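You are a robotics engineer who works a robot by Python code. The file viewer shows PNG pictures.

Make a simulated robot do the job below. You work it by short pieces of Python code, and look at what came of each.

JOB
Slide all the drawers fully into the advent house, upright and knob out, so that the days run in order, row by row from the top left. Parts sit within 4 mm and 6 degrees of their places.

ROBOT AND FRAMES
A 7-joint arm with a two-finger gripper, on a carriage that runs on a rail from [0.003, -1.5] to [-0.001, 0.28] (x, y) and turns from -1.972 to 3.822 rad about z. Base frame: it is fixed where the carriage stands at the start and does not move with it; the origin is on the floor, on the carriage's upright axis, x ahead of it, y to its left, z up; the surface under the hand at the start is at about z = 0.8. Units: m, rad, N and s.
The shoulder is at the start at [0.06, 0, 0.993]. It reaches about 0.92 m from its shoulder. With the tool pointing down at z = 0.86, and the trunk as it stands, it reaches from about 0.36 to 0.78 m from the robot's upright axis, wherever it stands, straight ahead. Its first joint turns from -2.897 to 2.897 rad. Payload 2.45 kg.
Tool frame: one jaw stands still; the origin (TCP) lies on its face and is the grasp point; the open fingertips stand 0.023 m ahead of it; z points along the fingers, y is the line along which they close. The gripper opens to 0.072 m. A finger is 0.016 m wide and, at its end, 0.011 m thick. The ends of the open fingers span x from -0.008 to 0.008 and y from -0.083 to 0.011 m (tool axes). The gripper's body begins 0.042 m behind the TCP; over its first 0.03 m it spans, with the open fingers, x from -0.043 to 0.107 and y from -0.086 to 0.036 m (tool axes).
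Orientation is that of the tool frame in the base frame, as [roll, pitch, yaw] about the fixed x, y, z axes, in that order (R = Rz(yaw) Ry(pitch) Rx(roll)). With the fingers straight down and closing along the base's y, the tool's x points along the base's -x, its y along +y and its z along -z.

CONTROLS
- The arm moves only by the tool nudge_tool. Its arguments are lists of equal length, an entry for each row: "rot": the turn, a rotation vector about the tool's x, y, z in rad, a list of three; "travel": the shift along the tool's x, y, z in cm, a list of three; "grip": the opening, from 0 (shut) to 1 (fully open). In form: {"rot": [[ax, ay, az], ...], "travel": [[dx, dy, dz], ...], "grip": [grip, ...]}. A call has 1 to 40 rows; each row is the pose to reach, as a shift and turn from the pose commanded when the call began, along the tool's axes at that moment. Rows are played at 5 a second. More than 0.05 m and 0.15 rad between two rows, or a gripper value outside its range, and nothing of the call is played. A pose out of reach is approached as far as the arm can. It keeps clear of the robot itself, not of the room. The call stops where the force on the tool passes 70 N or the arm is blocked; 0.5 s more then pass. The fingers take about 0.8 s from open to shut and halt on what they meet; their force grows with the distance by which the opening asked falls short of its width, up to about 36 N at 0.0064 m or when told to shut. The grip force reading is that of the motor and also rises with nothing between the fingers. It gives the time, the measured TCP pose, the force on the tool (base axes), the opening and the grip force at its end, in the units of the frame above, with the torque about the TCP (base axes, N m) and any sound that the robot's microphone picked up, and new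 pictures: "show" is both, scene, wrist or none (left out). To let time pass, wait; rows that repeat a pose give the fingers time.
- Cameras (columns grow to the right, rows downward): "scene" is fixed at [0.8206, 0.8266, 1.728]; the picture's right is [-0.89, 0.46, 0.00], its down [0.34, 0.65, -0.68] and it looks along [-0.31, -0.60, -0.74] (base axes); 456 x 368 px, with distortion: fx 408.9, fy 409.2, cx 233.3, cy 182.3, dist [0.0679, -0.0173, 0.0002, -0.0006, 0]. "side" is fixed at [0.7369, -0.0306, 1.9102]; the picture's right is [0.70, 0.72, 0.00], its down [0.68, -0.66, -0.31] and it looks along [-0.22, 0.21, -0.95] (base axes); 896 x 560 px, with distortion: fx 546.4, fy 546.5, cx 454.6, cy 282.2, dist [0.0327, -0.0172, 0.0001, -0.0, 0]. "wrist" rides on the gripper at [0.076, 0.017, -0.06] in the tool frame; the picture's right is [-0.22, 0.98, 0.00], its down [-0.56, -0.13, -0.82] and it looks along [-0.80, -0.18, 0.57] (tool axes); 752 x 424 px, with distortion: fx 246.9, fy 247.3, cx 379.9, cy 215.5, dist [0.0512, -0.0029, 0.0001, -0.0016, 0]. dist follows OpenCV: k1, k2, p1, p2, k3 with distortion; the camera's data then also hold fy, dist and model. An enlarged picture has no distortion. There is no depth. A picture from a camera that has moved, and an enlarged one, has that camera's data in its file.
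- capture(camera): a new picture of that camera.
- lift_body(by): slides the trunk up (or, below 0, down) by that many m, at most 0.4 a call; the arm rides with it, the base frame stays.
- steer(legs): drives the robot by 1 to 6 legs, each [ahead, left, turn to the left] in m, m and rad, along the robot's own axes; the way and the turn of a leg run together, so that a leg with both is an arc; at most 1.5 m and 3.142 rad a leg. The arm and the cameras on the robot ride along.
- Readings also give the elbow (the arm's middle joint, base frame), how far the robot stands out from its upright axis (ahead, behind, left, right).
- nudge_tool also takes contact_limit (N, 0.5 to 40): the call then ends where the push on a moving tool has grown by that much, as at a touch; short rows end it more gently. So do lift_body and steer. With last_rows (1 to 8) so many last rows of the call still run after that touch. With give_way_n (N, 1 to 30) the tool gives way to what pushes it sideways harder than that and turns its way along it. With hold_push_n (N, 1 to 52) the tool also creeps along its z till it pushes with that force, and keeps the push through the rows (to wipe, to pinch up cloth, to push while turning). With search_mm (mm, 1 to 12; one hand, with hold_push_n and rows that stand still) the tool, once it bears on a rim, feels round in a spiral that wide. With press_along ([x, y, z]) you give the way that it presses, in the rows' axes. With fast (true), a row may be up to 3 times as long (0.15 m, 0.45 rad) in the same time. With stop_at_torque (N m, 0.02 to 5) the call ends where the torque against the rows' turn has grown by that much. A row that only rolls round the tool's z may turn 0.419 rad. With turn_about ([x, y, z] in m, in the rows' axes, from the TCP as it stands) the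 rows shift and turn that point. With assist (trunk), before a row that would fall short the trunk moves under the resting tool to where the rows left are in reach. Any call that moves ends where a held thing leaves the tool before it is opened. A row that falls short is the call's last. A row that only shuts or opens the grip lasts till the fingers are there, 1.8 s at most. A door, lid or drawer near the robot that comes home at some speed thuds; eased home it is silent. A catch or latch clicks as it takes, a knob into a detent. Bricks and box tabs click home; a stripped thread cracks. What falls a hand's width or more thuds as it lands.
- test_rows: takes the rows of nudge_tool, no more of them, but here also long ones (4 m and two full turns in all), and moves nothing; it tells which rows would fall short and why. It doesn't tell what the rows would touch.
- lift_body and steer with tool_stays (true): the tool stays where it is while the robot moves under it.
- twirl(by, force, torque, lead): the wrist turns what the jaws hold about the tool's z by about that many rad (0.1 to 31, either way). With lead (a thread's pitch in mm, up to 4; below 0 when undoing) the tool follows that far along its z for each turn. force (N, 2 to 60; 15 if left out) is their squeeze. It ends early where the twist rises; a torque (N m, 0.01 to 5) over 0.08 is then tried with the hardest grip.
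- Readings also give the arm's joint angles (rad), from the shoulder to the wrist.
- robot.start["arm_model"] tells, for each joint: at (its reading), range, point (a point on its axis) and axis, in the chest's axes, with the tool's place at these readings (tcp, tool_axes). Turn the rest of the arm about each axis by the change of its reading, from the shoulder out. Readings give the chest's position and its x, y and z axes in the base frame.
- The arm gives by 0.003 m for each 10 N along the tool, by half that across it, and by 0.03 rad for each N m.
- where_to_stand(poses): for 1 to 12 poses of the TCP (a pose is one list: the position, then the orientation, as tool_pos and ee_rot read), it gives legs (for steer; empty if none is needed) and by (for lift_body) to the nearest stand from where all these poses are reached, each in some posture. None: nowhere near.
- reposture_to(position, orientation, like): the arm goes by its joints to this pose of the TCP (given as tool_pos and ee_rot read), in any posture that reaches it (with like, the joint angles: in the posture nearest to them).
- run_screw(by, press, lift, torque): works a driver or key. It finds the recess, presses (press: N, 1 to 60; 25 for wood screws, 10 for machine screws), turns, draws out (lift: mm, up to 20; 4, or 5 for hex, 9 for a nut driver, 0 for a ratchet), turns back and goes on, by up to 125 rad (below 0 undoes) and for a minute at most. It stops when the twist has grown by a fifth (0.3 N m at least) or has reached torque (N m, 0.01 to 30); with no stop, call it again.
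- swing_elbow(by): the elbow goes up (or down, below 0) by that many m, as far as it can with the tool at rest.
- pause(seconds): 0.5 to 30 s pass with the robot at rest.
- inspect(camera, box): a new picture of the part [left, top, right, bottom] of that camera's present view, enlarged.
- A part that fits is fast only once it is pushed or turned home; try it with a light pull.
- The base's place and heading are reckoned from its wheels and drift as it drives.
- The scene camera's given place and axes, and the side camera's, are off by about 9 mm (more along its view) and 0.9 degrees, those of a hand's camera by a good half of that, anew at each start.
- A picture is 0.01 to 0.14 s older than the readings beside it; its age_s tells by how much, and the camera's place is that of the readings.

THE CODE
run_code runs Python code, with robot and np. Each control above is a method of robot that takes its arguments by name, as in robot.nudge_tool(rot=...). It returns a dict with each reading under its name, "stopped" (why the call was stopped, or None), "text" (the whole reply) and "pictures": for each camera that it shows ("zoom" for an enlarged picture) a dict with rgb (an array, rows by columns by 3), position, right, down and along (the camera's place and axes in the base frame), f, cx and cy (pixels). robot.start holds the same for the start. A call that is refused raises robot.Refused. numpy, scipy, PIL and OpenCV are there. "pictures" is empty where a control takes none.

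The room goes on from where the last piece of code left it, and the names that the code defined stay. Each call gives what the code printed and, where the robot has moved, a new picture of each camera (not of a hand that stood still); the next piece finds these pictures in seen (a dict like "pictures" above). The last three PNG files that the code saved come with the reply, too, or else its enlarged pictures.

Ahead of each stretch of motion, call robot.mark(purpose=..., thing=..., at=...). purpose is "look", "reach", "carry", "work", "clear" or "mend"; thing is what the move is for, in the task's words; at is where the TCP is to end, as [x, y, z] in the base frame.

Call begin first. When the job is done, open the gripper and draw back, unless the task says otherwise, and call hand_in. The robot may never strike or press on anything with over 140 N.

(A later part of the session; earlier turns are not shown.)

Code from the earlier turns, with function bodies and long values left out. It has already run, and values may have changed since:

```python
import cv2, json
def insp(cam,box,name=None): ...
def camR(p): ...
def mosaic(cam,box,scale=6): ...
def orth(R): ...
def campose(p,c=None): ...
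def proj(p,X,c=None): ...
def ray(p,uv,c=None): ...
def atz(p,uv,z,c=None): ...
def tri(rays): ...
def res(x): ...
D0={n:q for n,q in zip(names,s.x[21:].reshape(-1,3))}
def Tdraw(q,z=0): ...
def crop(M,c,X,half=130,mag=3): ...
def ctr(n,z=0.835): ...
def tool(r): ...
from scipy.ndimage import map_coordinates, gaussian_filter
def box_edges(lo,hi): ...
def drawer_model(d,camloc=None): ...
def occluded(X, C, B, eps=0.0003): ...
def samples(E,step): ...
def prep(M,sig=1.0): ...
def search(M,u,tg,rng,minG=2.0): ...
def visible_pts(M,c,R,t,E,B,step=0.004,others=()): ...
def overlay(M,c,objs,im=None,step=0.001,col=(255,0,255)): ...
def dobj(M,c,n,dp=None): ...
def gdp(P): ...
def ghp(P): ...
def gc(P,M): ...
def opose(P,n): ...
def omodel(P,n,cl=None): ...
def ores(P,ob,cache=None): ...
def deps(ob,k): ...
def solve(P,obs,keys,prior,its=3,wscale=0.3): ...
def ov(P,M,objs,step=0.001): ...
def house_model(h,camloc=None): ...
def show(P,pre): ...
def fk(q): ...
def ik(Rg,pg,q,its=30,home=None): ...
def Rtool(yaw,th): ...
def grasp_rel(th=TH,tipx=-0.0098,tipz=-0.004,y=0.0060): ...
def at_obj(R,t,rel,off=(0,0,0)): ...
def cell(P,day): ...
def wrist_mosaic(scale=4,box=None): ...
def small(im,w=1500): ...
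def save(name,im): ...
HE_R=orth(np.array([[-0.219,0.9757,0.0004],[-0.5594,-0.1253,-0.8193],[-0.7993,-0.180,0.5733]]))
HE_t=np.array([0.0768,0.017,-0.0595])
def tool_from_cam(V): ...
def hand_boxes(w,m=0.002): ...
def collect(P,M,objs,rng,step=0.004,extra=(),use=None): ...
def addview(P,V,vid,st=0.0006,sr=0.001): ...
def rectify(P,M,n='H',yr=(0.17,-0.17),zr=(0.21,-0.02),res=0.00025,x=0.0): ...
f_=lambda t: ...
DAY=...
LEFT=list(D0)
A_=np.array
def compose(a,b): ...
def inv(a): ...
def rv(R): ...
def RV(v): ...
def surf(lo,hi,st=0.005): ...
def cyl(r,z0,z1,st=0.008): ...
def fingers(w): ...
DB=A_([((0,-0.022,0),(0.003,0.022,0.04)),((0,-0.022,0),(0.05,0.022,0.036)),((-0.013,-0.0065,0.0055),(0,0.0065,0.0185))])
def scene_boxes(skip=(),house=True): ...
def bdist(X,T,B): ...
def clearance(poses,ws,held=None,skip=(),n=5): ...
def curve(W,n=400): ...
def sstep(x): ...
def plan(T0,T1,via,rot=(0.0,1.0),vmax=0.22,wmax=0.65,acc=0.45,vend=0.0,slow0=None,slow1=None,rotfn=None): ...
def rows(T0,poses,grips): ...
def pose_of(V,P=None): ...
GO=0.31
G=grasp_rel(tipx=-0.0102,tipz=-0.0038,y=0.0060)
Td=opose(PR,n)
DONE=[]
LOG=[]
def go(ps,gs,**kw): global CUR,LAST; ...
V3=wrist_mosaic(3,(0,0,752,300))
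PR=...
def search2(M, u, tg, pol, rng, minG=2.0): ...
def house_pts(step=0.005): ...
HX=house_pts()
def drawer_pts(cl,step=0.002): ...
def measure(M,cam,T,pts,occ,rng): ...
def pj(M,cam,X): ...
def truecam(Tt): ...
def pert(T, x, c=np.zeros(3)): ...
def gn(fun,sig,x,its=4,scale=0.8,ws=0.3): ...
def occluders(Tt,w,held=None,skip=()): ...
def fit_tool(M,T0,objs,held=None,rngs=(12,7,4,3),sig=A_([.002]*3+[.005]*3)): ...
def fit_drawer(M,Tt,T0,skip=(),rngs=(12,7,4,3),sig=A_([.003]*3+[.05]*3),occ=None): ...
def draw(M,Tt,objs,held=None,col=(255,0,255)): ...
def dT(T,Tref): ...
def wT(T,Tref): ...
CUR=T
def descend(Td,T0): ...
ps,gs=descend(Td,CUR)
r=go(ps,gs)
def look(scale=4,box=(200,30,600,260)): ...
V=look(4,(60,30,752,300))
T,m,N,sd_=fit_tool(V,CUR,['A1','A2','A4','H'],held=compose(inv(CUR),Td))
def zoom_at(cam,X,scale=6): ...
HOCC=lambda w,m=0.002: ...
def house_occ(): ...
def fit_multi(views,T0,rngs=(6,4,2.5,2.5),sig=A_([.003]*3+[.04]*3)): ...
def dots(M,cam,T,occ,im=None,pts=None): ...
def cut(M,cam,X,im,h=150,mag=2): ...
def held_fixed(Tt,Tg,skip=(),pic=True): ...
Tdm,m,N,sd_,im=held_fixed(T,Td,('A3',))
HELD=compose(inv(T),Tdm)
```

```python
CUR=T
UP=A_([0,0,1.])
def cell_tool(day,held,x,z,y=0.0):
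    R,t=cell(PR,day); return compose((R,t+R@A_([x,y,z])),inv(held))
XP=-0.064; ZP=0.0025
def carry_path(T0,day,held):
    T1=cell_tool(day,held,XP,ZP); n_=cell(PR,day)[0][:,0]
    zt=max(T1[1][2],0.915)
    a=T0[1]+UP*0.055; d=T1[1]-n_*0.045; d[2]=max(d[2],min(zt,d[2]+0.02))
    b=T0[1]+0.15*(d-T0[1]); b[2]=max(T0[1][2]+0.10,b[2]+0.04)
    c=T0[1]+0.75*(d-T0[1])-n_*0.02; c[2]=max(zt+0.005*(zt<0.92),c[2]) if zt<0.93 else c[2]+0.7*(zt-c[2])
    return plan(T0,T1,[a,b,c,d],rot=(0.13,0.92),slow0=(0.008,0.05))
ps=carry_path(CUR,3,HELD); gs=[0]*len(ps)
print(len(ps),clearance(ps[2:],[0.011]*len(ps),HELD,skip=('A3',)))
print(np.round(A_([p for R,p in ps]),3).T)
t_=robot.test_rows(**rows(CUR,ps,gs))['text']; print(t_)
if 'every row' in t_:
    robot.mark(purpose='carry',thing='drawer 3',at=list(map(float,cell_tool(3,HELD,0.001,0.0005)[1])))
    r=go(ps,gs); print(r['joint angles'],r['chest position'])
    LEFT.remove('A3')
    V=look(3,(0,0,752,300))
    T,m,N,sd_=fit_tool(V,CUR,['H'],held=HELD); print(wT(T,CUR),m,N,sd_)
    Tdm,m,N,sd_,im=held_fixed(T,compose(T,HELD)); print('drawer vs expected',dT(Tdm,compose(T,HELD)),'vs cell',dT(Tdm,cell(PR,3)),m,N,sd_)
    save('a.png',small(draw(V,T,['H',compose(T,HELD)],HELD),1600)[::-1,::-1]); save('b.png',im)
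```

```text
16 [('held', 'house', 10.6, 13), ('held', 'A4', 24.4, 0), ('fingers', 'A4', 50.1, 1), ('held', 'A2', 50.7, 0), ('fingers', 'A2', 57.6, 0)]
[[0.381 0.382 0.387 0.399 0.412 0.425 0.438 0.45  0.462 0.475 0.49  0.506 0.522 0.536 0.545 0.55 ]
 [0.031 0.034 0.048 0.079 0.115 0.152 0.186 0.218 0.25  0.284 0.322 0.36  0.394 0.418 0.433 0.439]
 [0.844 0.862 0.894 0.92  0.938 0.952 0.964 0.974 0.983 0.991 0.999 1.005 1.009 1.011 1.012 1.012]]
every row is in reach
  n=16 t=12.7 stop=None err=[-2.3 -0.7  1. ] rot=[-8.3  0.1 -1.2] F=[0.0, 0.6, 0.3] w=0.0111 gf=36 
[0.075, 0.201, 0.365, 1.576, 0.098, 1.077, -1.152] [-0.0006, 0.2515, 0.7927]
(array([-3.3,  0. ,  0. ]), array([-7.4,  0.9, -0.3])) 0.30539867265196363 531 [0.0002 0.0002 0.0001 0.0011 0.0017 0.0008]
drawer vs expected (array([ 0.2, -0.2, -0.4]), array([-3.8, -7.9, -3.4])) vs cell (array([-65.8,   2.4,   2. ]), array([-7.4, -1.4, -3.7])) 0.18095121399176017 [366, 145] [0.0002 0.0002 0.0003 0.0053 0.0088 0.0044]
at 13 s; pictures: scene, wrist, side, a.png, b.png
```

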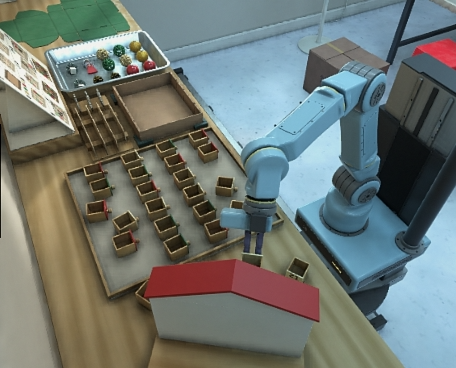

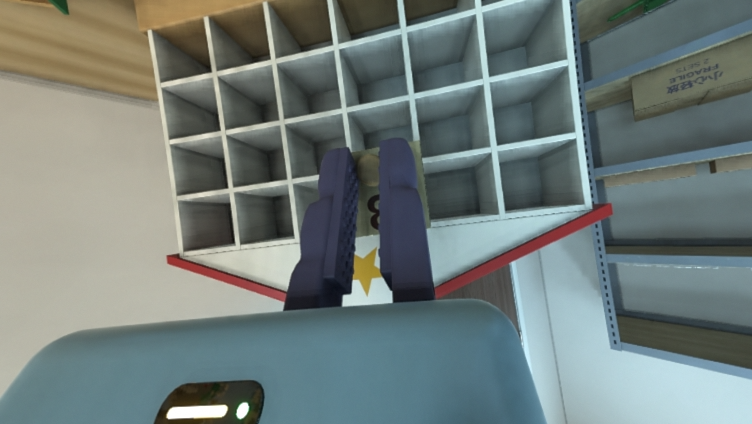

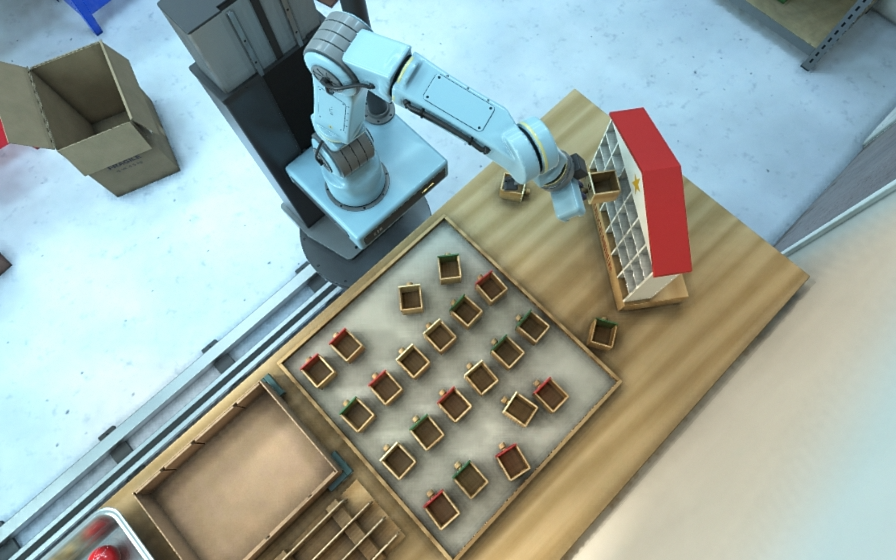

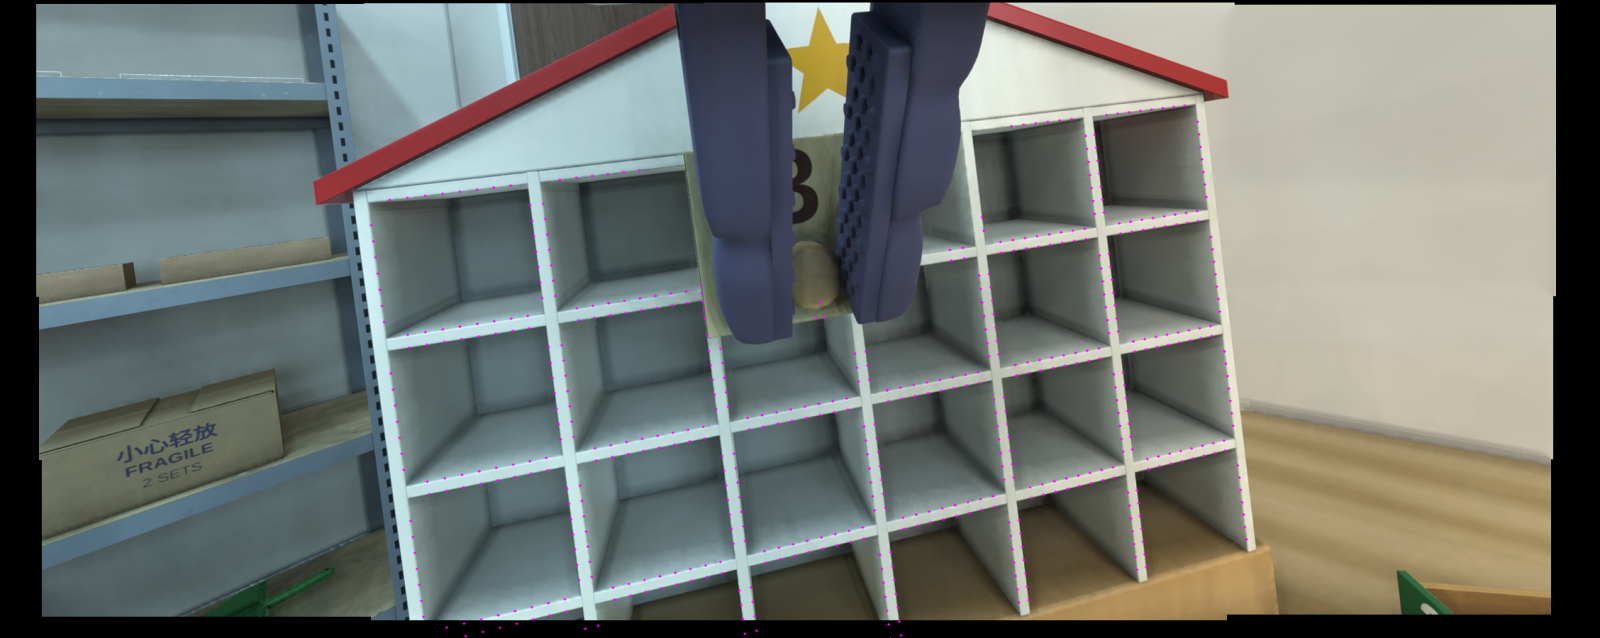

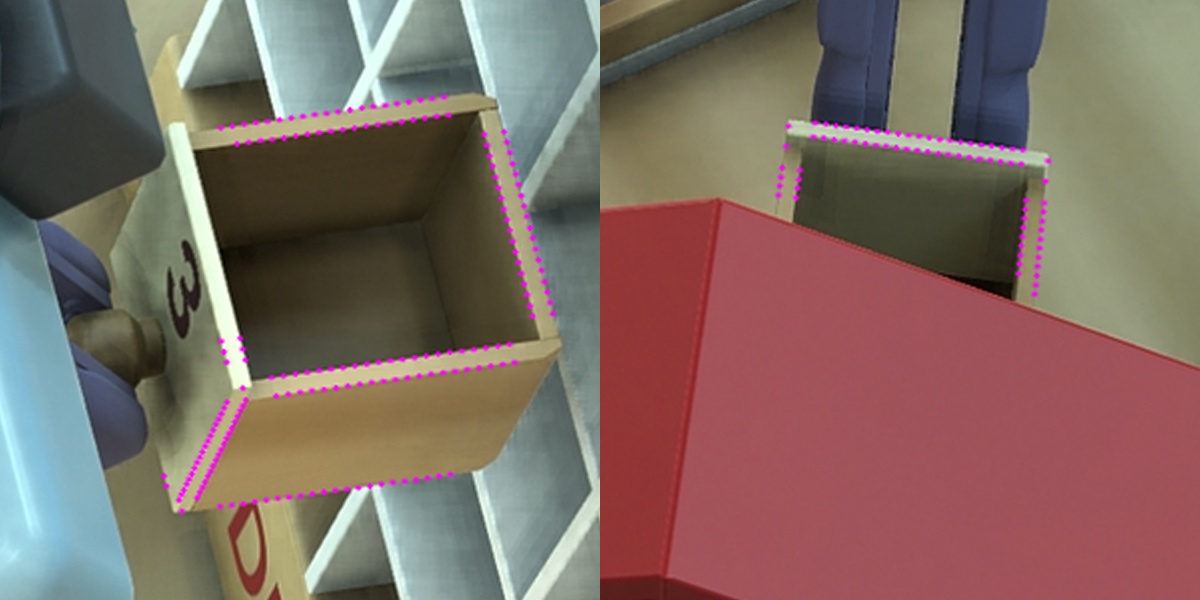

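```python
CUR=T; HELD=compose(inv(T),Tdm)
from scipy.spatial.transform import Slerp
def blend(T0,T1,a): return RV(a*rv(T1[0]@T0[0].T))@T0[0],T0[1]+a*(T1[1]-T0[1])
def insert_path(T0,day,held,xe=0.001,ze=0.0006):
    D=compose(inv(cell(PR,day)),compose(T0,held)); x0=D[1][0]
    xs=list(np.arange(x0+0.003,xe-0.005,0.0049)); xs+=list(np.linspace(xs[-1],xe,4)[1:]) if xe-xs[-1]>0.0075 else list(np.linspace(xs[-1],xe,3)[1:])
    ps=[]
    for x in xs:
        a=min(1,(x-x0)/0.009); z=ZP+(ze-ZP)*sstep((x+0.038)/0.026)
        Dd=blend((D[0],A_([x,D[1][1],D[1][2]])),(np.eye(3),A_([x,0,z])),a)
        ps.append(compose(compose(cell(PR,day),Dd),inv(held)))
    return ps
ps=insert_path(CUR,3,HELD); print(len(ps))
robot.mark(purpose='work',thing='drawer 3',at=list(map(float,ps[-1][1])))
r=go(ps,[0]*len(ps),contact_limit=5); print(r['text'])
V=look(3,(0,0,752,300))
T,m,N,sd_=fit_tool(V,CUR,['H'],held=HELD); print(wT(T,CUR),m,N,sd_)
print('drawer vs cell',dT(compose(T,HELD),cell(PR,3)))
save('a.png',small(draw(V,T,['H'],HELD),1600)[::-1,::-1])
```

```text
15
  n=15 t=16.1 stop=None err=[ 1.8 -0.6 -1.1] rot=[ 0.6 -7.8 -1.9] F=[1.0, -0.8, 0.3] w=0.0111 gf=36 
time_s: 16.1
tool_pos: [0.589, 0.4917, 1.0095]
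ee_rot: [-3.14, 0.619, -2.171]
wrist_force: [1.0, -0.8, 0.3]
moment: [-0.03, -0.01, -0.06]
width: 0.0111
gripper_force: 36.2
joint angles: [-0.016, 0.349, 0.421, 1.382, -0.054, 1.082, -0.976]
elbow: [0.2324, 0.2711, 1.1642]
joints allow a turn about the tool's z of: [4.363, -2.618]
trunk travel left (down, up): [-0.276, 0.314]
robot x, y, heading: [-0.0022, 0.2514, 0.005]
stands out: [0.651, 0.228, 0.258, 1.961]
chest position: [-0.001, 0.2512, 0.7932]
chest axes: [[1.0, 0.007, 0.0], [-0.007, 1.0, 0.0001], [0.0, -0.0001, 1.0]]
(array([-0.9, -0. , -0.3]), array([ 0.4, -3.8, -0.9])) 0.45936576823183595 398 [0.0001 0.0001 0.0001 0.0008 0.0013 0.0005]
drawer vs cell (array([0.5, 0.6, 0.4]), array([-2.8, -2.5, -0.9]))
at 16 s; pictures: scene, wrist, side, a.png
```

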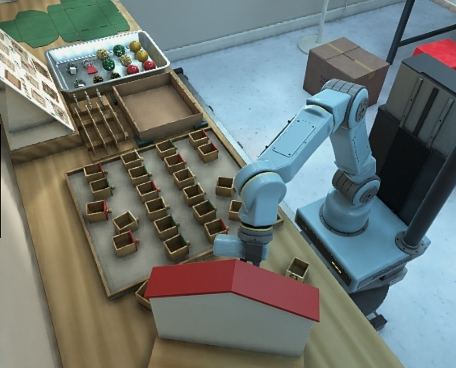

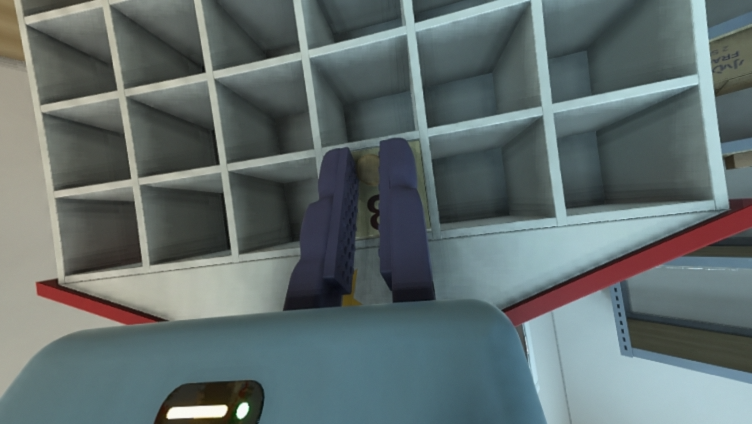

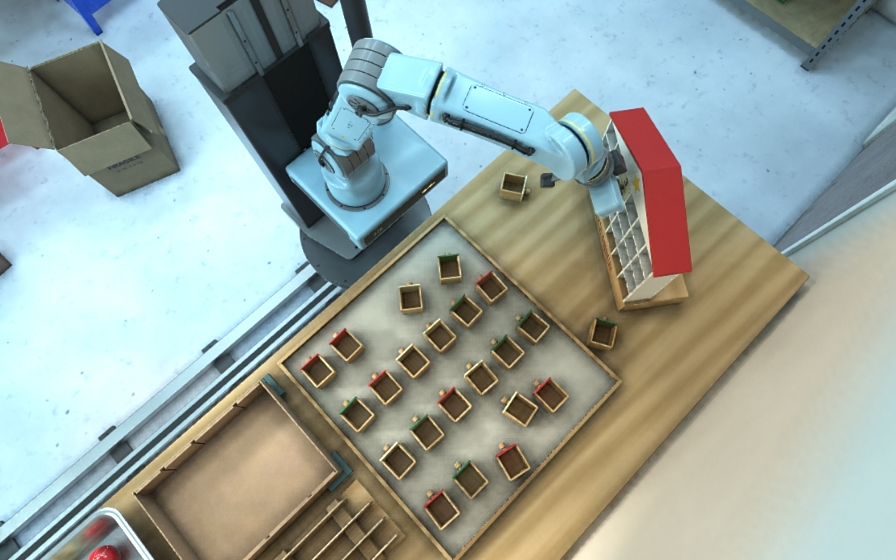

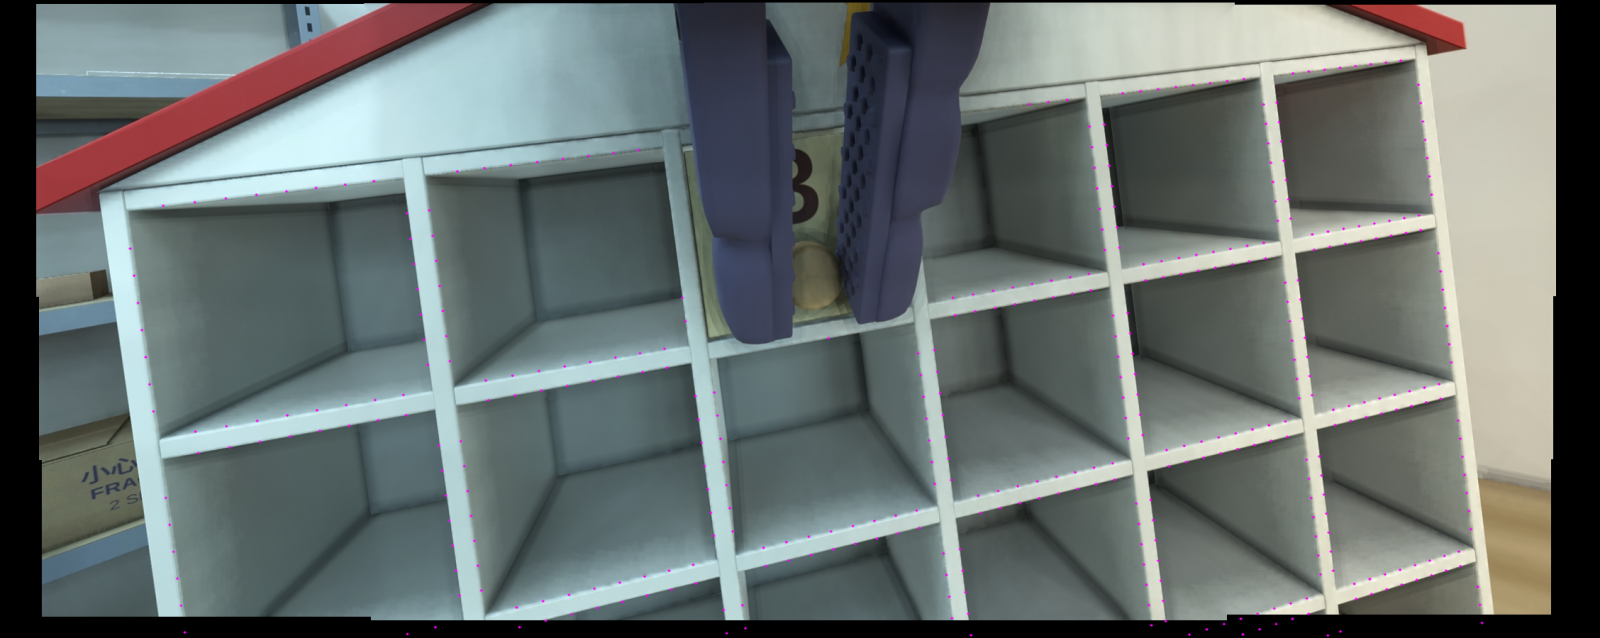

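```python
cam=truecam(T); Th=opose(PR,'H')
for (u,v),zf in (((800,427),0.092),((620,464),0.092),((970,392),0.092),((600,312),0.138),((385,345),0.138)):
    uu=(1599.5-u)*2256/1600-0.5;vv=(637.5-v)*900/638-0.5
    d=A_([(uu-V['cx'])/V['f'],(vv-V['cy'])/V['f'],1])@cam[0]; X=cam[1]+d*(Th[1][2]+zf-cam[1][2])/d[2]; print(Th[0].T@(X-Th[1]))
CUR=T
ps=[cell_tool(3,HELD,x,0.0004,0.0003) for x in (0.0012,0.0019,0.0026,0.0032)]
print(clearance(ps[-1:],[0.011]))
r=go(ps,[0]*len(ps),contact_limit=3); print(r['text'])
V=look(3,(0,0,752,300))
T,m,N,sd_=fit_tool(V,CUR,['H'],held=HELD); print(wT(T,CUR),m,N,sd_)
print('drawer vs cell',dT(compose(T,HELD),cell(PR,3)), 'force in house axes',Th[0].T@A_(r['wrist_force']))
```

```text
[0.0492 0.0251 0.092 ]
[0.0495 0.0797 0.092 ]
[ 0.049  -0.0322  0.092 ]
[0.0476 0.0792 0.138 ]
[0.0503 0.1379 0.138 ]
[('fingers', 'house', -0.8, 0), ('box', 'house', 3.7, 0), ('body', 'house', 19.1, 0), ('flange', 'house', 24.4, 0)]
  n=4 t=17.4 stop=stopped in row 4: the force on the tool changed by as much as was asked; the commanded pose now lies on the row's line, as far along as the tool got err=[ 0.8 -2.6 -0.7] rot=[ 1.7 -6.4 -0.6] F=[0.3, -0.9, -0.8] w=0.0111 gf=36 
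time_s: 17.4
tool_pos: [0.589, 0.4917, 1.0097]
ee_rot: [3.141, 0.619, -2.171]
wrist_force: [0.3, -0.9, -0.8]
moment: [-0.02, 0.04, -0.08]
width: 0.0111
gripper_force: 35.7
joint angles: [-0.014, 0.349, 0.421, 1.382, -0.054, 1.084, -0.976]
elbow: [0.2324, 0.2711, 1.1642]
joints allow a turn about the tool's z of: [4.363, -2.618]
trunk travel left (down, up): [-0.276, 0.314]
robot x, y, heading: [-0.0022, 0.2514, 0.005]
stands out: [0.651, 0.228, 0.258, 1.962]
chest position: [-0.001, 0.2512, 0.7932]
chest axes: [[1.0, 0.007, 0.0], [-0.007, 1.0, 0.0001], [0.0, -0.0001, 1.0]]
stopped in row 4: the force on the tool changed by as much as was asked; the commanded pose now lies on the row's line, as far along as the tool got
(array([-2.4,  1. ,  0.7]), array([-0.4,  2.9,  0.9])) 0.47722651805501093 402 [0.0001 0.0001 0.0001 0.0007 0.0013 0.0005]
drawer vs cell (array([1.1, 0.7, 0.5]), array([-2.1, -3.1,  0.3])) force in house axes [-0.5589 -0.7666 -0.8   ]
at 17 s; pictures: scene, wrist, side, 178_zoom.png, 179_zoom.png, 180_zoom.png
```

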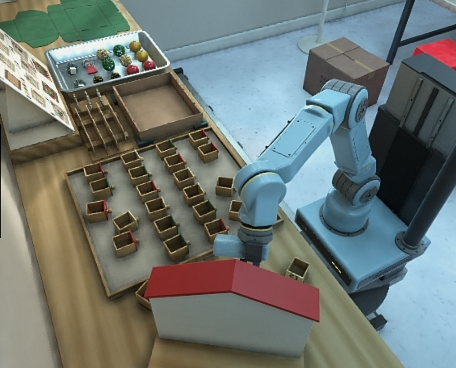

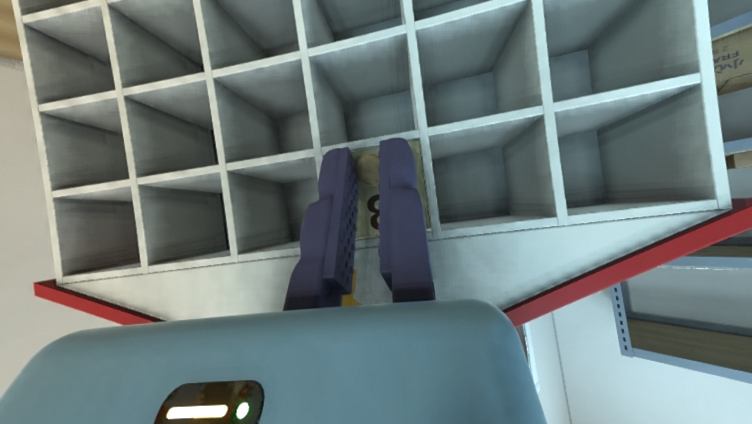

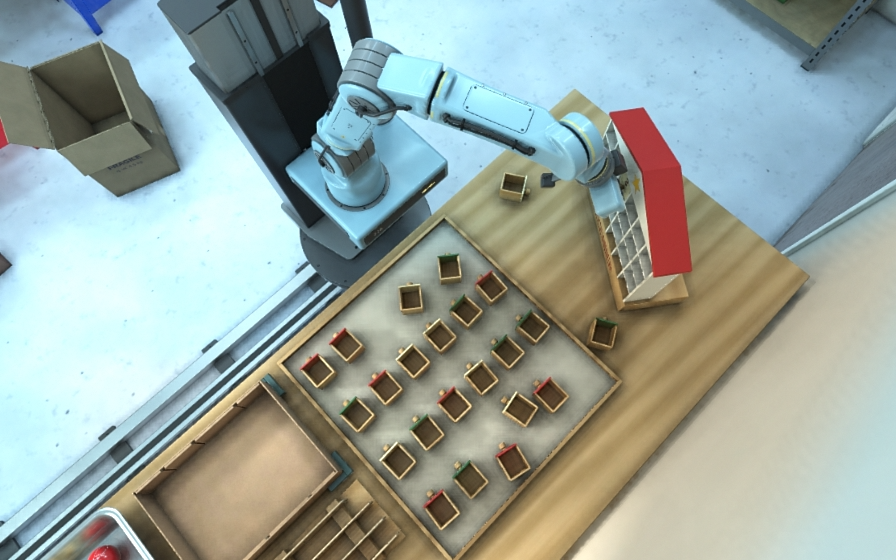

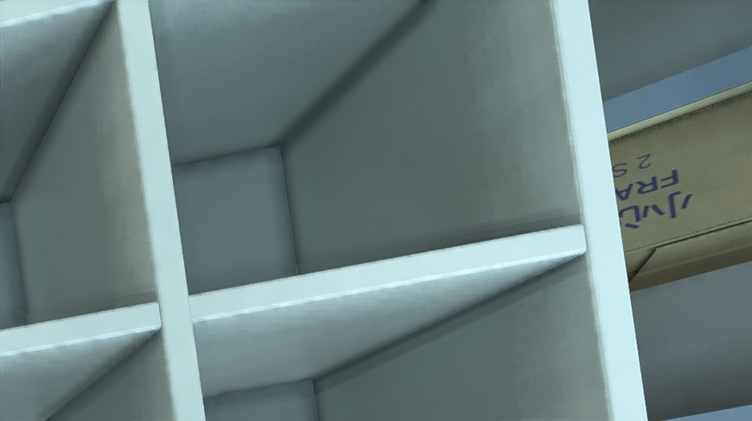

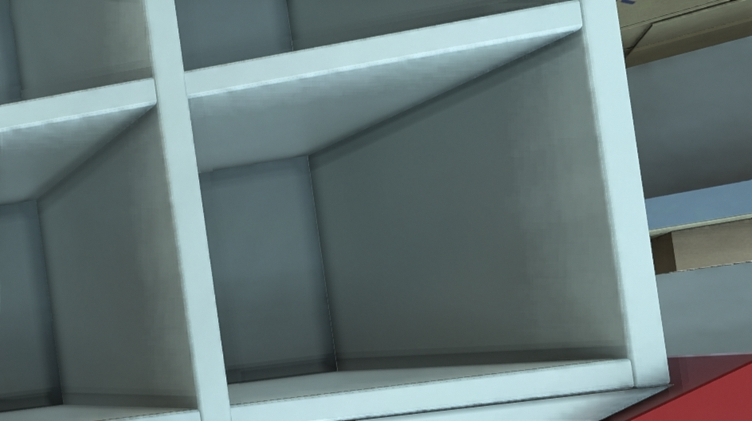

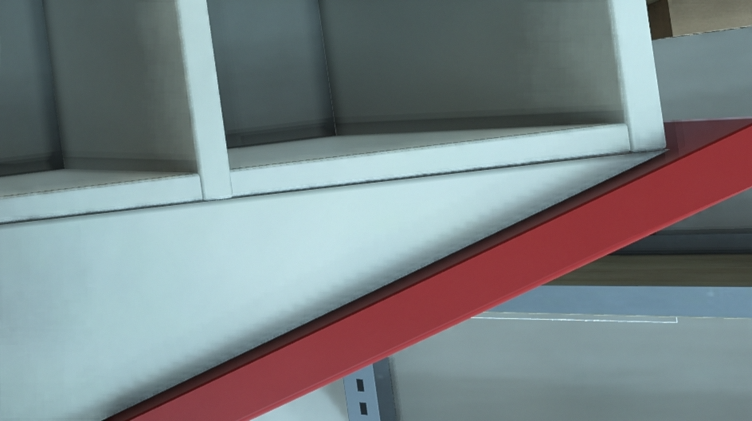

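```python
ACT=T; CMD=(RV(A_([0.0035,-0.0018,0.0012]))@T[0],T[1].copy())
class Halt(Exception): pass
def go2(ps,gs,ref,**kw):
    global CMD,ACT,LAST
    r=robot.nudge_tool(**rows(ref,ps,gs),**kw); LAST=r
    rel=compose(inv(ref),ps[-1]); CMD=compose(CMD,rel); ACT=compose(ACT,rel) if ref is ACT else CMD
    if r['stopped']:
        Tr=tool(r); d=ps[-1][1]-ref[1]; d/=np.linalg.norm(d)+1e-9; sh=d*min(0,(Tr[1]-ACT[1])@d)
        CMD=(CMD[0],CMD[1]+sh); ACT=(ACT[0],ACT[1]+sh)
    snd=[l for l in r['text'].split('\n') if 'sound' in l or 'heard' in l]
    if snd: print('   ',snd)
    LOG.append((ps[-1],r)); return r
def fix(objs,held=None,box=(0,0,752,300)):
    global ACT,CMD,V
    V=look(3,box); T0=blend(ACT,tool_from_cam(V),0.5)
    T,m,N,sd_=fit_tool(V,T0,objs,held=held,rngs=(14,8,4,3))
    e=wT(T,ACT); e2=wT(T,blend(tool(LAST),tool_from_cam(V),0.5))
    if m>0.9 or N<100 or np.abs(e2[0]).max()>4.5 or np.abs(e2[1]).max()>12: raise Halt(('fix',e,e2,m,N))
    ACT=T; CMD=(blend(CMD,T,0.25)[0],blend(CMD,T,0.5)[1])
    return 'off %s %s m=%.2f N=%d'%(e[0],e[1],m,N)
def check(ps,ws,held=None,skip=(),lim=7,lim_house=7):
    c=clearance(ps,ws,held,skip,n=4)
    if any(x[2]<(lim_house if x[1]=='house' or x[1][0]=='k' else lim) for x in c): raise Halt(('clearance',c))
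    return c[0]
def reach_ok(ps,gs,ref):
    t=robot.test_rows(**rows(ref,ps,gs))['text']
    if 'every row is in reach' not in t: raise Halt(t)
def L3(p): return [round(float(x),4) for x in p]
def release(day):
    R=cell(PR,day)[0]; T0=ACT
    ps=[(T0[0],T0[1]+R@A_(o)) for o in [(0,0,0),(-0.002,0.002,0),(-0.010,0.0025,0.001),(-0.020,0.0025,0.002),(-0.026,0.0025,0.003)]]
    robot.mark(purpose='clear',thing='drawer %d'%day,at=L3(ps[-1][1]))
    r=go2(ps,[GO]*5,ACT); DONE.append(day)
    if r['stopped'] or r['width']<0.02: raise Halt(r['text'])
PRE=(-0.020,0.003,0.030)
def reach_path(T0,T1,back):
    a=T0[1]+back*0.03; a[2]=max(a[2],min(0.915,a[2]+0.035))
    d=T1[1]-T1[0][:,2]*0.02+UP*0.022
    c=d+0.12*(a-d); c[2]=max(0.915,c[2]+0.015)
    b=a+0.3*(d-a)+back*0.02; b[2]=max(0.915,b[2]+0.008)
    return plan(T0,T1,[a,b,c,d],rot=(0.05,0.9))
def reach(n):
    Td=opose(PR,n); ps=reach_path(CMD,at_obj(*Td,G,PRE),-opose(PR,'H')[0][:,0]); gs=[GO]*len(ps)
    c=check(ps,[0.022]*len(ps)); reach_ok(ps,gs,CMD)
    robot.mark(purpose='reach',thing='drawer %d'%DAY[n],at=L3(at_obj(*Td,G)[1]))
    r=go2(ps,gs,CMD)
    if r['stopped']: raise Halt(r['text'])
    near=sorted([k for k in LEFT],key=lambda k:np.linalg.norm(opose(PR,k)[1]-Td[1]))[:4]
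    print(' reach',n,len(ps),c,fix(near+['H']),'q',r['joint angles'])
    T2,m,N,sd_=fit_drawer(V,ACT,Td,skip=(n,),rngs=(6,4,3),sig=A_([.0007,.002,.002,.002,.002,.004])); print('  target seen at',dT(T2,Td),round(m,2),N)
    return T2
def house_pic(name='h.png'):
    M,cm=zoom_at('side',opose(PR,'H')[1]+A_([0,0,0.1]),2.6); return M['rgb'][:,230:670]
release(3)
T2=reach('A2')
save('a.png',np.hstack([small(draw(V,ACT,['A2'])[::-1,::-1][150:850,600:1700],885)[:560],house_pic()[:560]]))
```

```text
reach A2 17 ('fingers', 'tray', 21.8, 16) off [ 2.8 -1.8  2. ] [1.3 4.6 5.9] m=0.31 N=471 q [0.768, 0.117, -0.243, 2.14, 0.627, 0.878, -1.883]
  target seen at (array([-0.1, -0. , -0. ]), array([-0.2, -0.2, -0.5])) 0.19 266
at 23 s; pictures: scene, wrist, side, a.png
```

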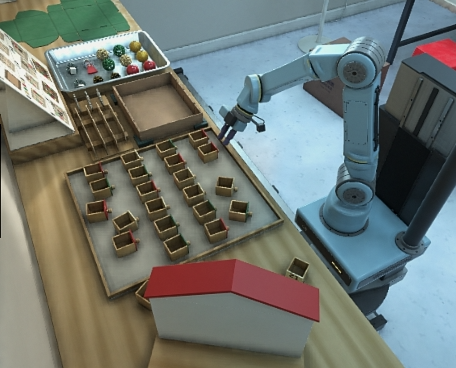

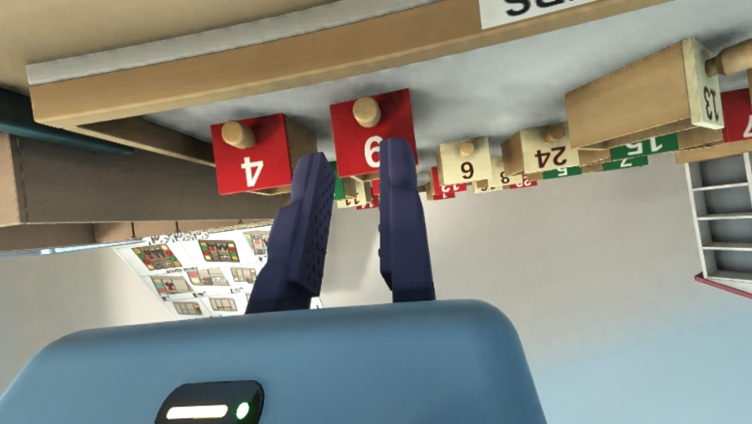

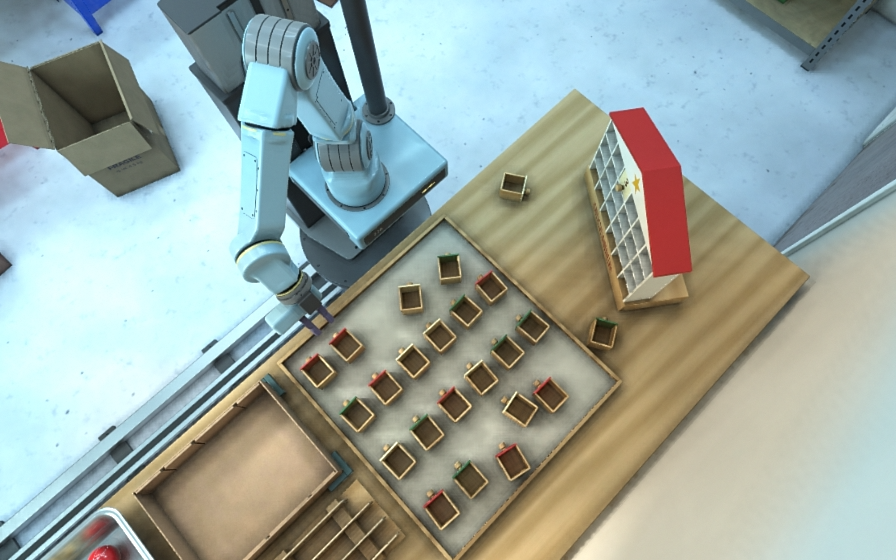

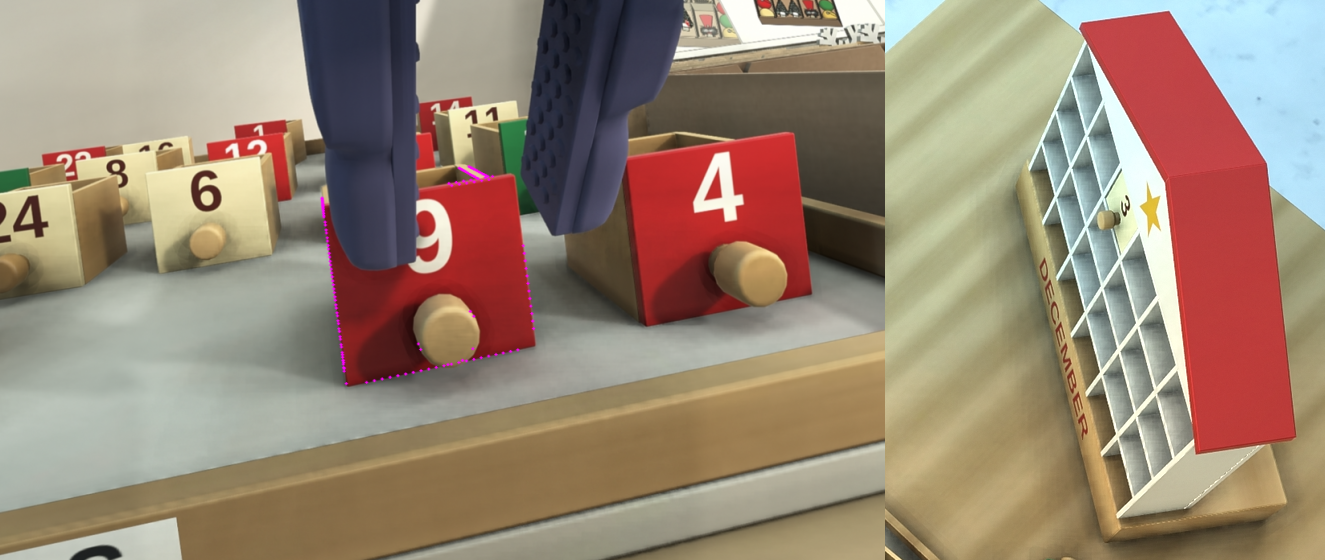

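```python
def finger_mask(M,d=7):
    im=cv2.GaussianBlur(M['rgb'],(0,0),1.0).astype(int); m=((im[...,2]>im[...,1]*1.18+3)&(im[...,2]>im[...,0]*1.1)).astype(np.uint8)
    m=cv2.morphologyEx(m,cv2.MORPH_CLOSE,np.ones((7,7),np.uint8)); return cv2.dilate(m,cv2.getStructuringElement(cv2.MORPH_ELLIPSE,(2*d+1,2*d+1)))>0
def plate_pts():
    X=[];Tg=[]
    for z in np.arange(0.002,0.039,0.001): X.append((0,0.022,z));Tg.append((0,0,1))
    for y in np.arange(-0.020,0.0205,0.0005):
        for z in (0,0.04): X.append((0,y,z));Tg.append((0,1,0))
    return A_(X,float),A_(Tg,float),np.zeros((len(X),3))
PL=plate_pts()
def HOCC(w,m=0.0015): return np.vstack([hand_boxes(w,m),A_([((-0.045,-0.022,-0.085),(-0.018,0.03,-0.041)),((-0.036,-0.036,-0.25),(0.036,0.036,-0.07))])])
def fit_held(Tt,Tg,Vw=None,skip=(),sig=A_([.0015]*3+[.03]*3),rngs=(7,4,2.5,2.5)):
    X=Tg[1]+Tg[0]@A_([0.02,0,0.02]); c=A_([-0.008,0,0.012]); x=np.zeros(6)
    occ=[Tt+(HOCC(LAST['width']),),house_occ()]+occluders(Tt,LAST['width'],None,skip)[1:]
    views=[zoom_at(cam,X) for cam in ('side','scene')]
    if Vw is not None: mk=finger_mask(Vw); cw=truecam(Tt)
    for rng in rngs:
        T=pert(Tg,x,c); L=[(M,cm,1.0)+measure(M,cm,T,drawer_pts(T[0].T@(cm[1]-T[1]),0.001),occ,rng) for M,cm in views]
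        if Vw is not None:
            u=pj(Vw,cw,PL[0]@T[0].T+T[1]).round().astype(int); v=~mk[u[:,1].clip(0,mk.shape[0]-1),u[:,0].clip(0,mk.shape[1]-1)]
            L.append((Vw,cw,0.7)+measure(Vw,cw,T,tuple(a[v] for a in PL),[],min(6,rng*1.4)))
        def fun(x):
            T=pert(Tg,x,c); return np.concatenate([((pj(M,cm,Xl@T[0].T+T[1])-w)*nn).sum(1)*wt*wv for M,cm,wv,Xl,w,nn,wt in L if len(Xl)])
        x,m,N,sd_=gn(fun,sig,x,scale=max(0.6,rng/4))
    T=pert(Tg,x,c); ims=[cut(M,cm,X,dots(M,cm,T,occ),h=140,mag=1) for M,cm in views]
    if Vw is not None:
        im=Vw['rgb'].copy()
        for a in pj(Vw,cw,L[-1][3]@T[0].T+T[1]): cv2.circle(im,(int(round(a[0]*8)),int(round(a[1]*8))),7,(255,0,255),-1,cv2.LINE_AA,3)
        ims.append(cv2.resize(cut(Vw,cw,T[1]+T[0]@A_([0,0,0.02]),im,h=210,mag=1)[::-1,::-1],(280,280),interpolation=cv2.INTER_AREA))
    return T,m,[len(l[3]) for l in L],sd_,np.hstack(ims)
GB=A_([-0.0004,-0.0005,0.0006]); PICS=[]
def grasp(n,Td):
    global HELD,ACT
    Tg=at_obj(*Td,G,GB+A_([0,0.0008,0]))
    ps=plan(ACT,Tg,[at_obj(*Td,G,GB+A_((-0.008,0.003,0.012)))[1],at_obj(*Td,G,GB+A_((-0.001,0.0028,0.001)))[1]],vmax=0.08)
    r=go2(ps+[Tg],[GO]*len(ps)+[0],ACT)
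    if r['stopped'] or not 0.0095<r['width']<0.0135: raise Halt(r['text'])
    Tr=blend(tool(r),tool_from_cam(robot.capture(camera='wrist')['pictures']['wrist']),0.5); Ta=blend(ACT,Tr,0.4)
    Tdm,m,N,sd_,im=fit_held(Ta,pert(Td,A_([0,0.0012,0,0,0,0])),None,(n,),sig=A_([.002,.002,.0007,.02,.02,.03]))
    HELD=compose(inv(Ta),Tdm); LEFT.remove(n)
    print(' grasp w=%.4f F=%s moved %s %s m=%.2f'%(r['width'],r['wrist_force'],*dT(Tdm,Td),m),N,'hand in drawer',*wT(inv(HELD),G))
    if m>0.6 or np.abs(dT(Tdm,Td)[1]).max()>70: raise Halt('grasp')
def carry(day):
    global HELD
    ps=carry_path(CMD,day,HELD); gs=[0]*len(ps)
    c=check(ps[2:],[0.011]*len(ps),HELD); reach_ok(ps,gs,CMD)
    robot.mark(purpose='carry',thing='drawer %d'%day,at=L3(ps[-1][1]))
    r=go2(ps,gs,CMD)
    if r['stopped'] or r['width']<0.009: raise Halt(r['text'])
    print(' carry',day,len(ps),c,fix(['H'],HELD),'q',r['joint angles'])
    Te=compose(ACT,HELD); Tdm,m,N,sd_,im=fit_held(ACT,Te,V); PICS.append(im)
    HELD=compose(inv(ACT),Tdm); d=dT(Tdm,Te)
    print('  held vs expected',*d,'vs cell',*dT(Tdm,cell(PR,day)),'m=%.2f'%m,N,'sd',np.round(sd_*1000,1),'hand in drawer',*wT(inv(HELD),G))
    if m>0.6 or np.abs(d[0]).max()>2.5 or np.abs(d[1]).max()>45 or N[0]<120: raise Halt('held fit')
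def insert(day):
    ps=insert_path(ACT,day,HELD,xe=0.0017); gs=[0]*len(ps); reach_ok(ps,gs,ACT)
    robot.mark(purpose='work',thing='drawer %d'%day,at=L3(ps[-1][1]))
    r=go2(ps,gs,ACT,contact_limit=4)
    s_=fix(['H'],HELD); d=dT(compose(ACT,HELD),cell(PR,day))
    print(' insert',(r['stopped'] or '')[:17],len(ps),s_,'drawer vs cell',*d,'F',np.round(cell(PR,day)[0].T@A_(r['wrist_force']),1),'t',r['time_s'])
    if d[0][0]<-0.3 or d[0][0]>3.5: raise Halt('not home')
grasp('A2',T2); carry(9)
save('a.png',PICS[-1])
insert(9)
save('a.png',np.vstack([PICS[-1],small(V['rgb'][::-1,::-1],840)]))
```

```text
grasp w=0.0106 F=[-0.3, 0.0, 0.5] moved [-0.   0.6  0.2] [1.6 2.5 5.8] m=0.17 [368, 479] hand in drawer [-1.  -0.2  0.1] [-3.6 -4.1 -6.7]
 carry 9 17 ('held', 'k3', 13.0, 14) off [-1.3  2.1 -0.2] [0.6 6.4 1.5] m=0.33 N=459 q [0.061, 0.218, 0.353, 1.689, 0.171, 0.927, -1.143]
  held vs expected [-0.1 -0.  -0.2] [-1.8 -4.4  2.2] vs cell [-63.3   2.4   2. ] [ 3.8 -1.2  3.7] m=0.17 [417, 0, 86] sd [0.2 0.2 0.2 5.3 6.8 4.8] hand in drawer [-0.7 -0.2  0.5] [-1.8  0.4 -8.9]
 insert stopped in row 15 15 off [2.  0.6 1. ] [-0.  -2.4  0.2] m=0.55 N=443 drawer vs cell [ 0.3 -1.3  1.7] [-1.9 -1.4  0.2] F [-0.6  1.5 -0.4] t 32.0
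at 32 s; pictures: scene, wrist, side, a.png
```

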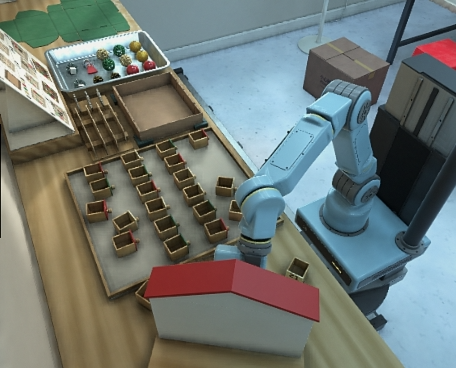

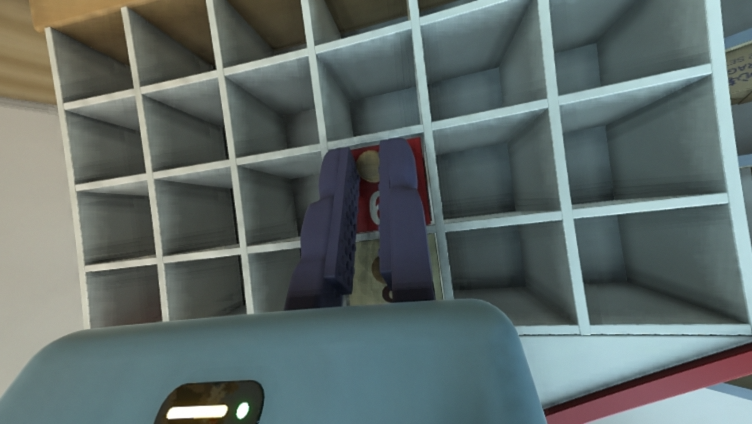

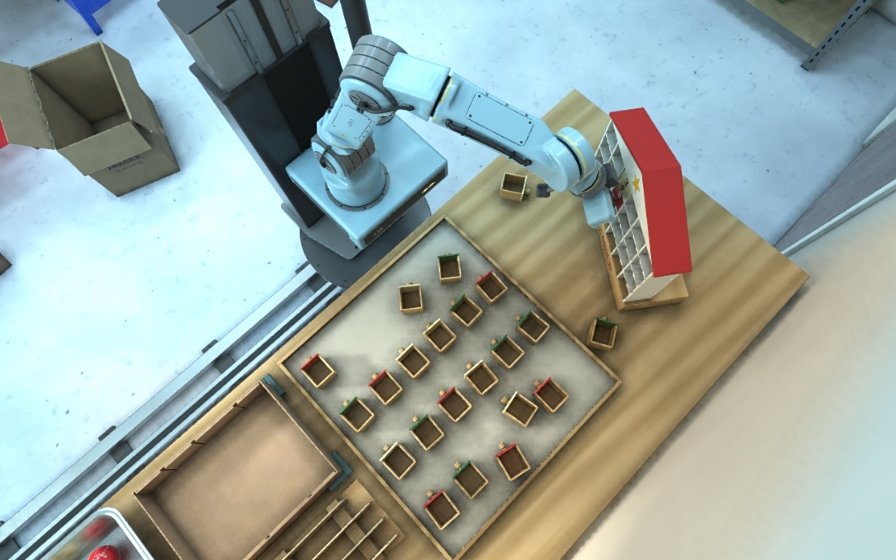

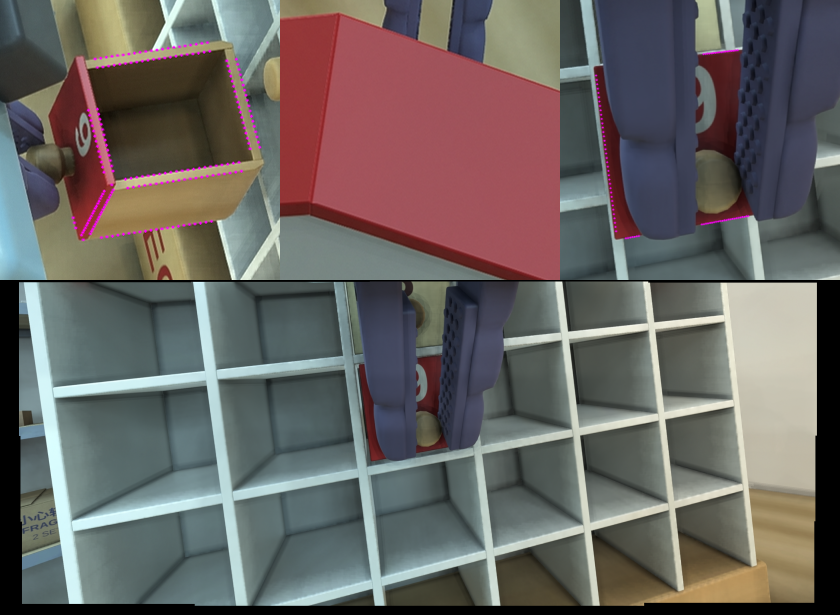

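```python
for n in ('A1','B1','C1','D1'):
    print(n,[c for c in clearance([at_obj(*opose(PR,n),G)],[0.022],skip=[k for k in D0 if k[0]<n[0]]+[n],n=4)])
def insert(day):
    ps=insert_path(ACT,day,HELD,xe=0.0017,ze=0.0003); gs=[0]*len(ps); reach_ok(ps,gs,ACT)
    robot.mark(purpose='work',thing='drawer %d'%day,at=L3(ps[-1][1]))
    r=go2(ps,gs,ACT,contact_limit=4.5)
    s_=fix(['H'],HELD); d=dT(compose(ACT,HELD),cell(PR,day))
    print(' insert',(r['stopped'] or '')[:17],len(ps),s_,'drawer vs cell',*d,'F',np.round(cell(PR,day)[0].T@A_(r['wrist_force']),1),'t',r['time_s'])
    if d[0][0]<-0.3 or d[0][0]>3.5: raise Halt('not home')
def cycle(n):
    print(n,DAY[n]); release(HOLD[0]); T2=reach(n); HOLD[0]=None
    seen_=cv2.resize(cut(V,truecam(ACT),opose(PR,n)[1]+A_([0,0,0.02]),V['rgb'],h=200,mag=1)[::-1,::-1],(280,280),interpolation=cv2.INTER_AREA)
    grasp(n,T2); carry(DAY[n]); PICS[-1]=np.hstack([seen_,PICS[-1][:,:280],PICS[-1][:,560:]]); save('a.png',PICS[-1]); insert(DAY[n]); HOLD[0]=DAY[n]
HOLD=[9]
if clearance([at_obj(*opose(PR,'A1'),G)],[0.022],skip=['A1'],n=9) and all(c[2]>5 for c in clearance([at_obj(*opose(PR,'A1'),G)],[0.022],skip=['A1'],n=9) if c[1]=='carton'):
    cycle('A1')
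```

```text
A1 [('fingers', 'tray', 3.6, 0), ('fingers', 'table', 11.7, 0), ('body', 'carton', 12.3, 0), ('body', 'tray', 36.9, 0)]
B1 [('body', 'carton', 0.9, 0), ('fingers', 'tray', 3.6, 0), ('cam', 'tray', 10.0, 0), ('fingers', 'table', 11.7, 0)]
C1 [('body', 'carton', 3.0, 0), ('fingers', 'tray', 3.6, 0), ('fingers', 'table', 11.7, 0), ('cam', 'tray', 16.7, 0)]
D1 [('fingers', 'tray', 3.6, 0), ('body', 'carton', 8.6, 0), ('fingers', 'table', 11.7, 0), ('cam', 'tray', 16.7, 0)]
A1 4
 reach A1 18 ('fingers', 'tray', 22.2, 17) off [3.6 1.  1.1] [-2.2 -1.7  1.7] m=0.54 N=566 q [0.84, 0.237, -0.276, 1.986, 0.621, 0.962, -1.936]
  target seen at (array([ 0.1, -0. , -0. ]), array([-0.4, -0.1, -1.4])) 0.41 221
 grasp w=0.0112 F=[-0.3, -0.4, 0.4] moved [-0.1 -0.1  0.3] [-2.3  4.6 15.9] m=0.17 [443, 474] hand in drawer [-0.7  0.6 -0.4] [  1.3  -4.9 -18.2]
 carry 4 18 ('held', 'house', 10.6, 15) off [ 0.6  1.8 -0.2] [-3.9 -0.7 -2.1] m=0.35 N=479 q [0.005, 0.279, 0.211, 1.452, 0.099, 1.148, -1.21]
  held vs expected [-0.2  0.8 -0.1] [-0.  -5.9  5.1] vs cell [-62.4   1.2   2.1] [-2.8 -3.2  3. ] m=0.22 [410, 143, 86] sd [0.1 0.1 0.2 4.6 6.3 3.9] hand in drawer [-0.3 -0.1 -0.2] [  1.2   1.1 -23.3]
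 insert  14 off [-0.9 -0.8 -0.2] [3.9 4.3 3.1] m=0.38 N=316 drawer vs cell [0.6 0.5 0. ] [ 5.8 -0.7  3.1] F [-0.8 -1.5 -0.3] t 46.9
at 47 s; pictures: scene, wrist, side, a.png
```

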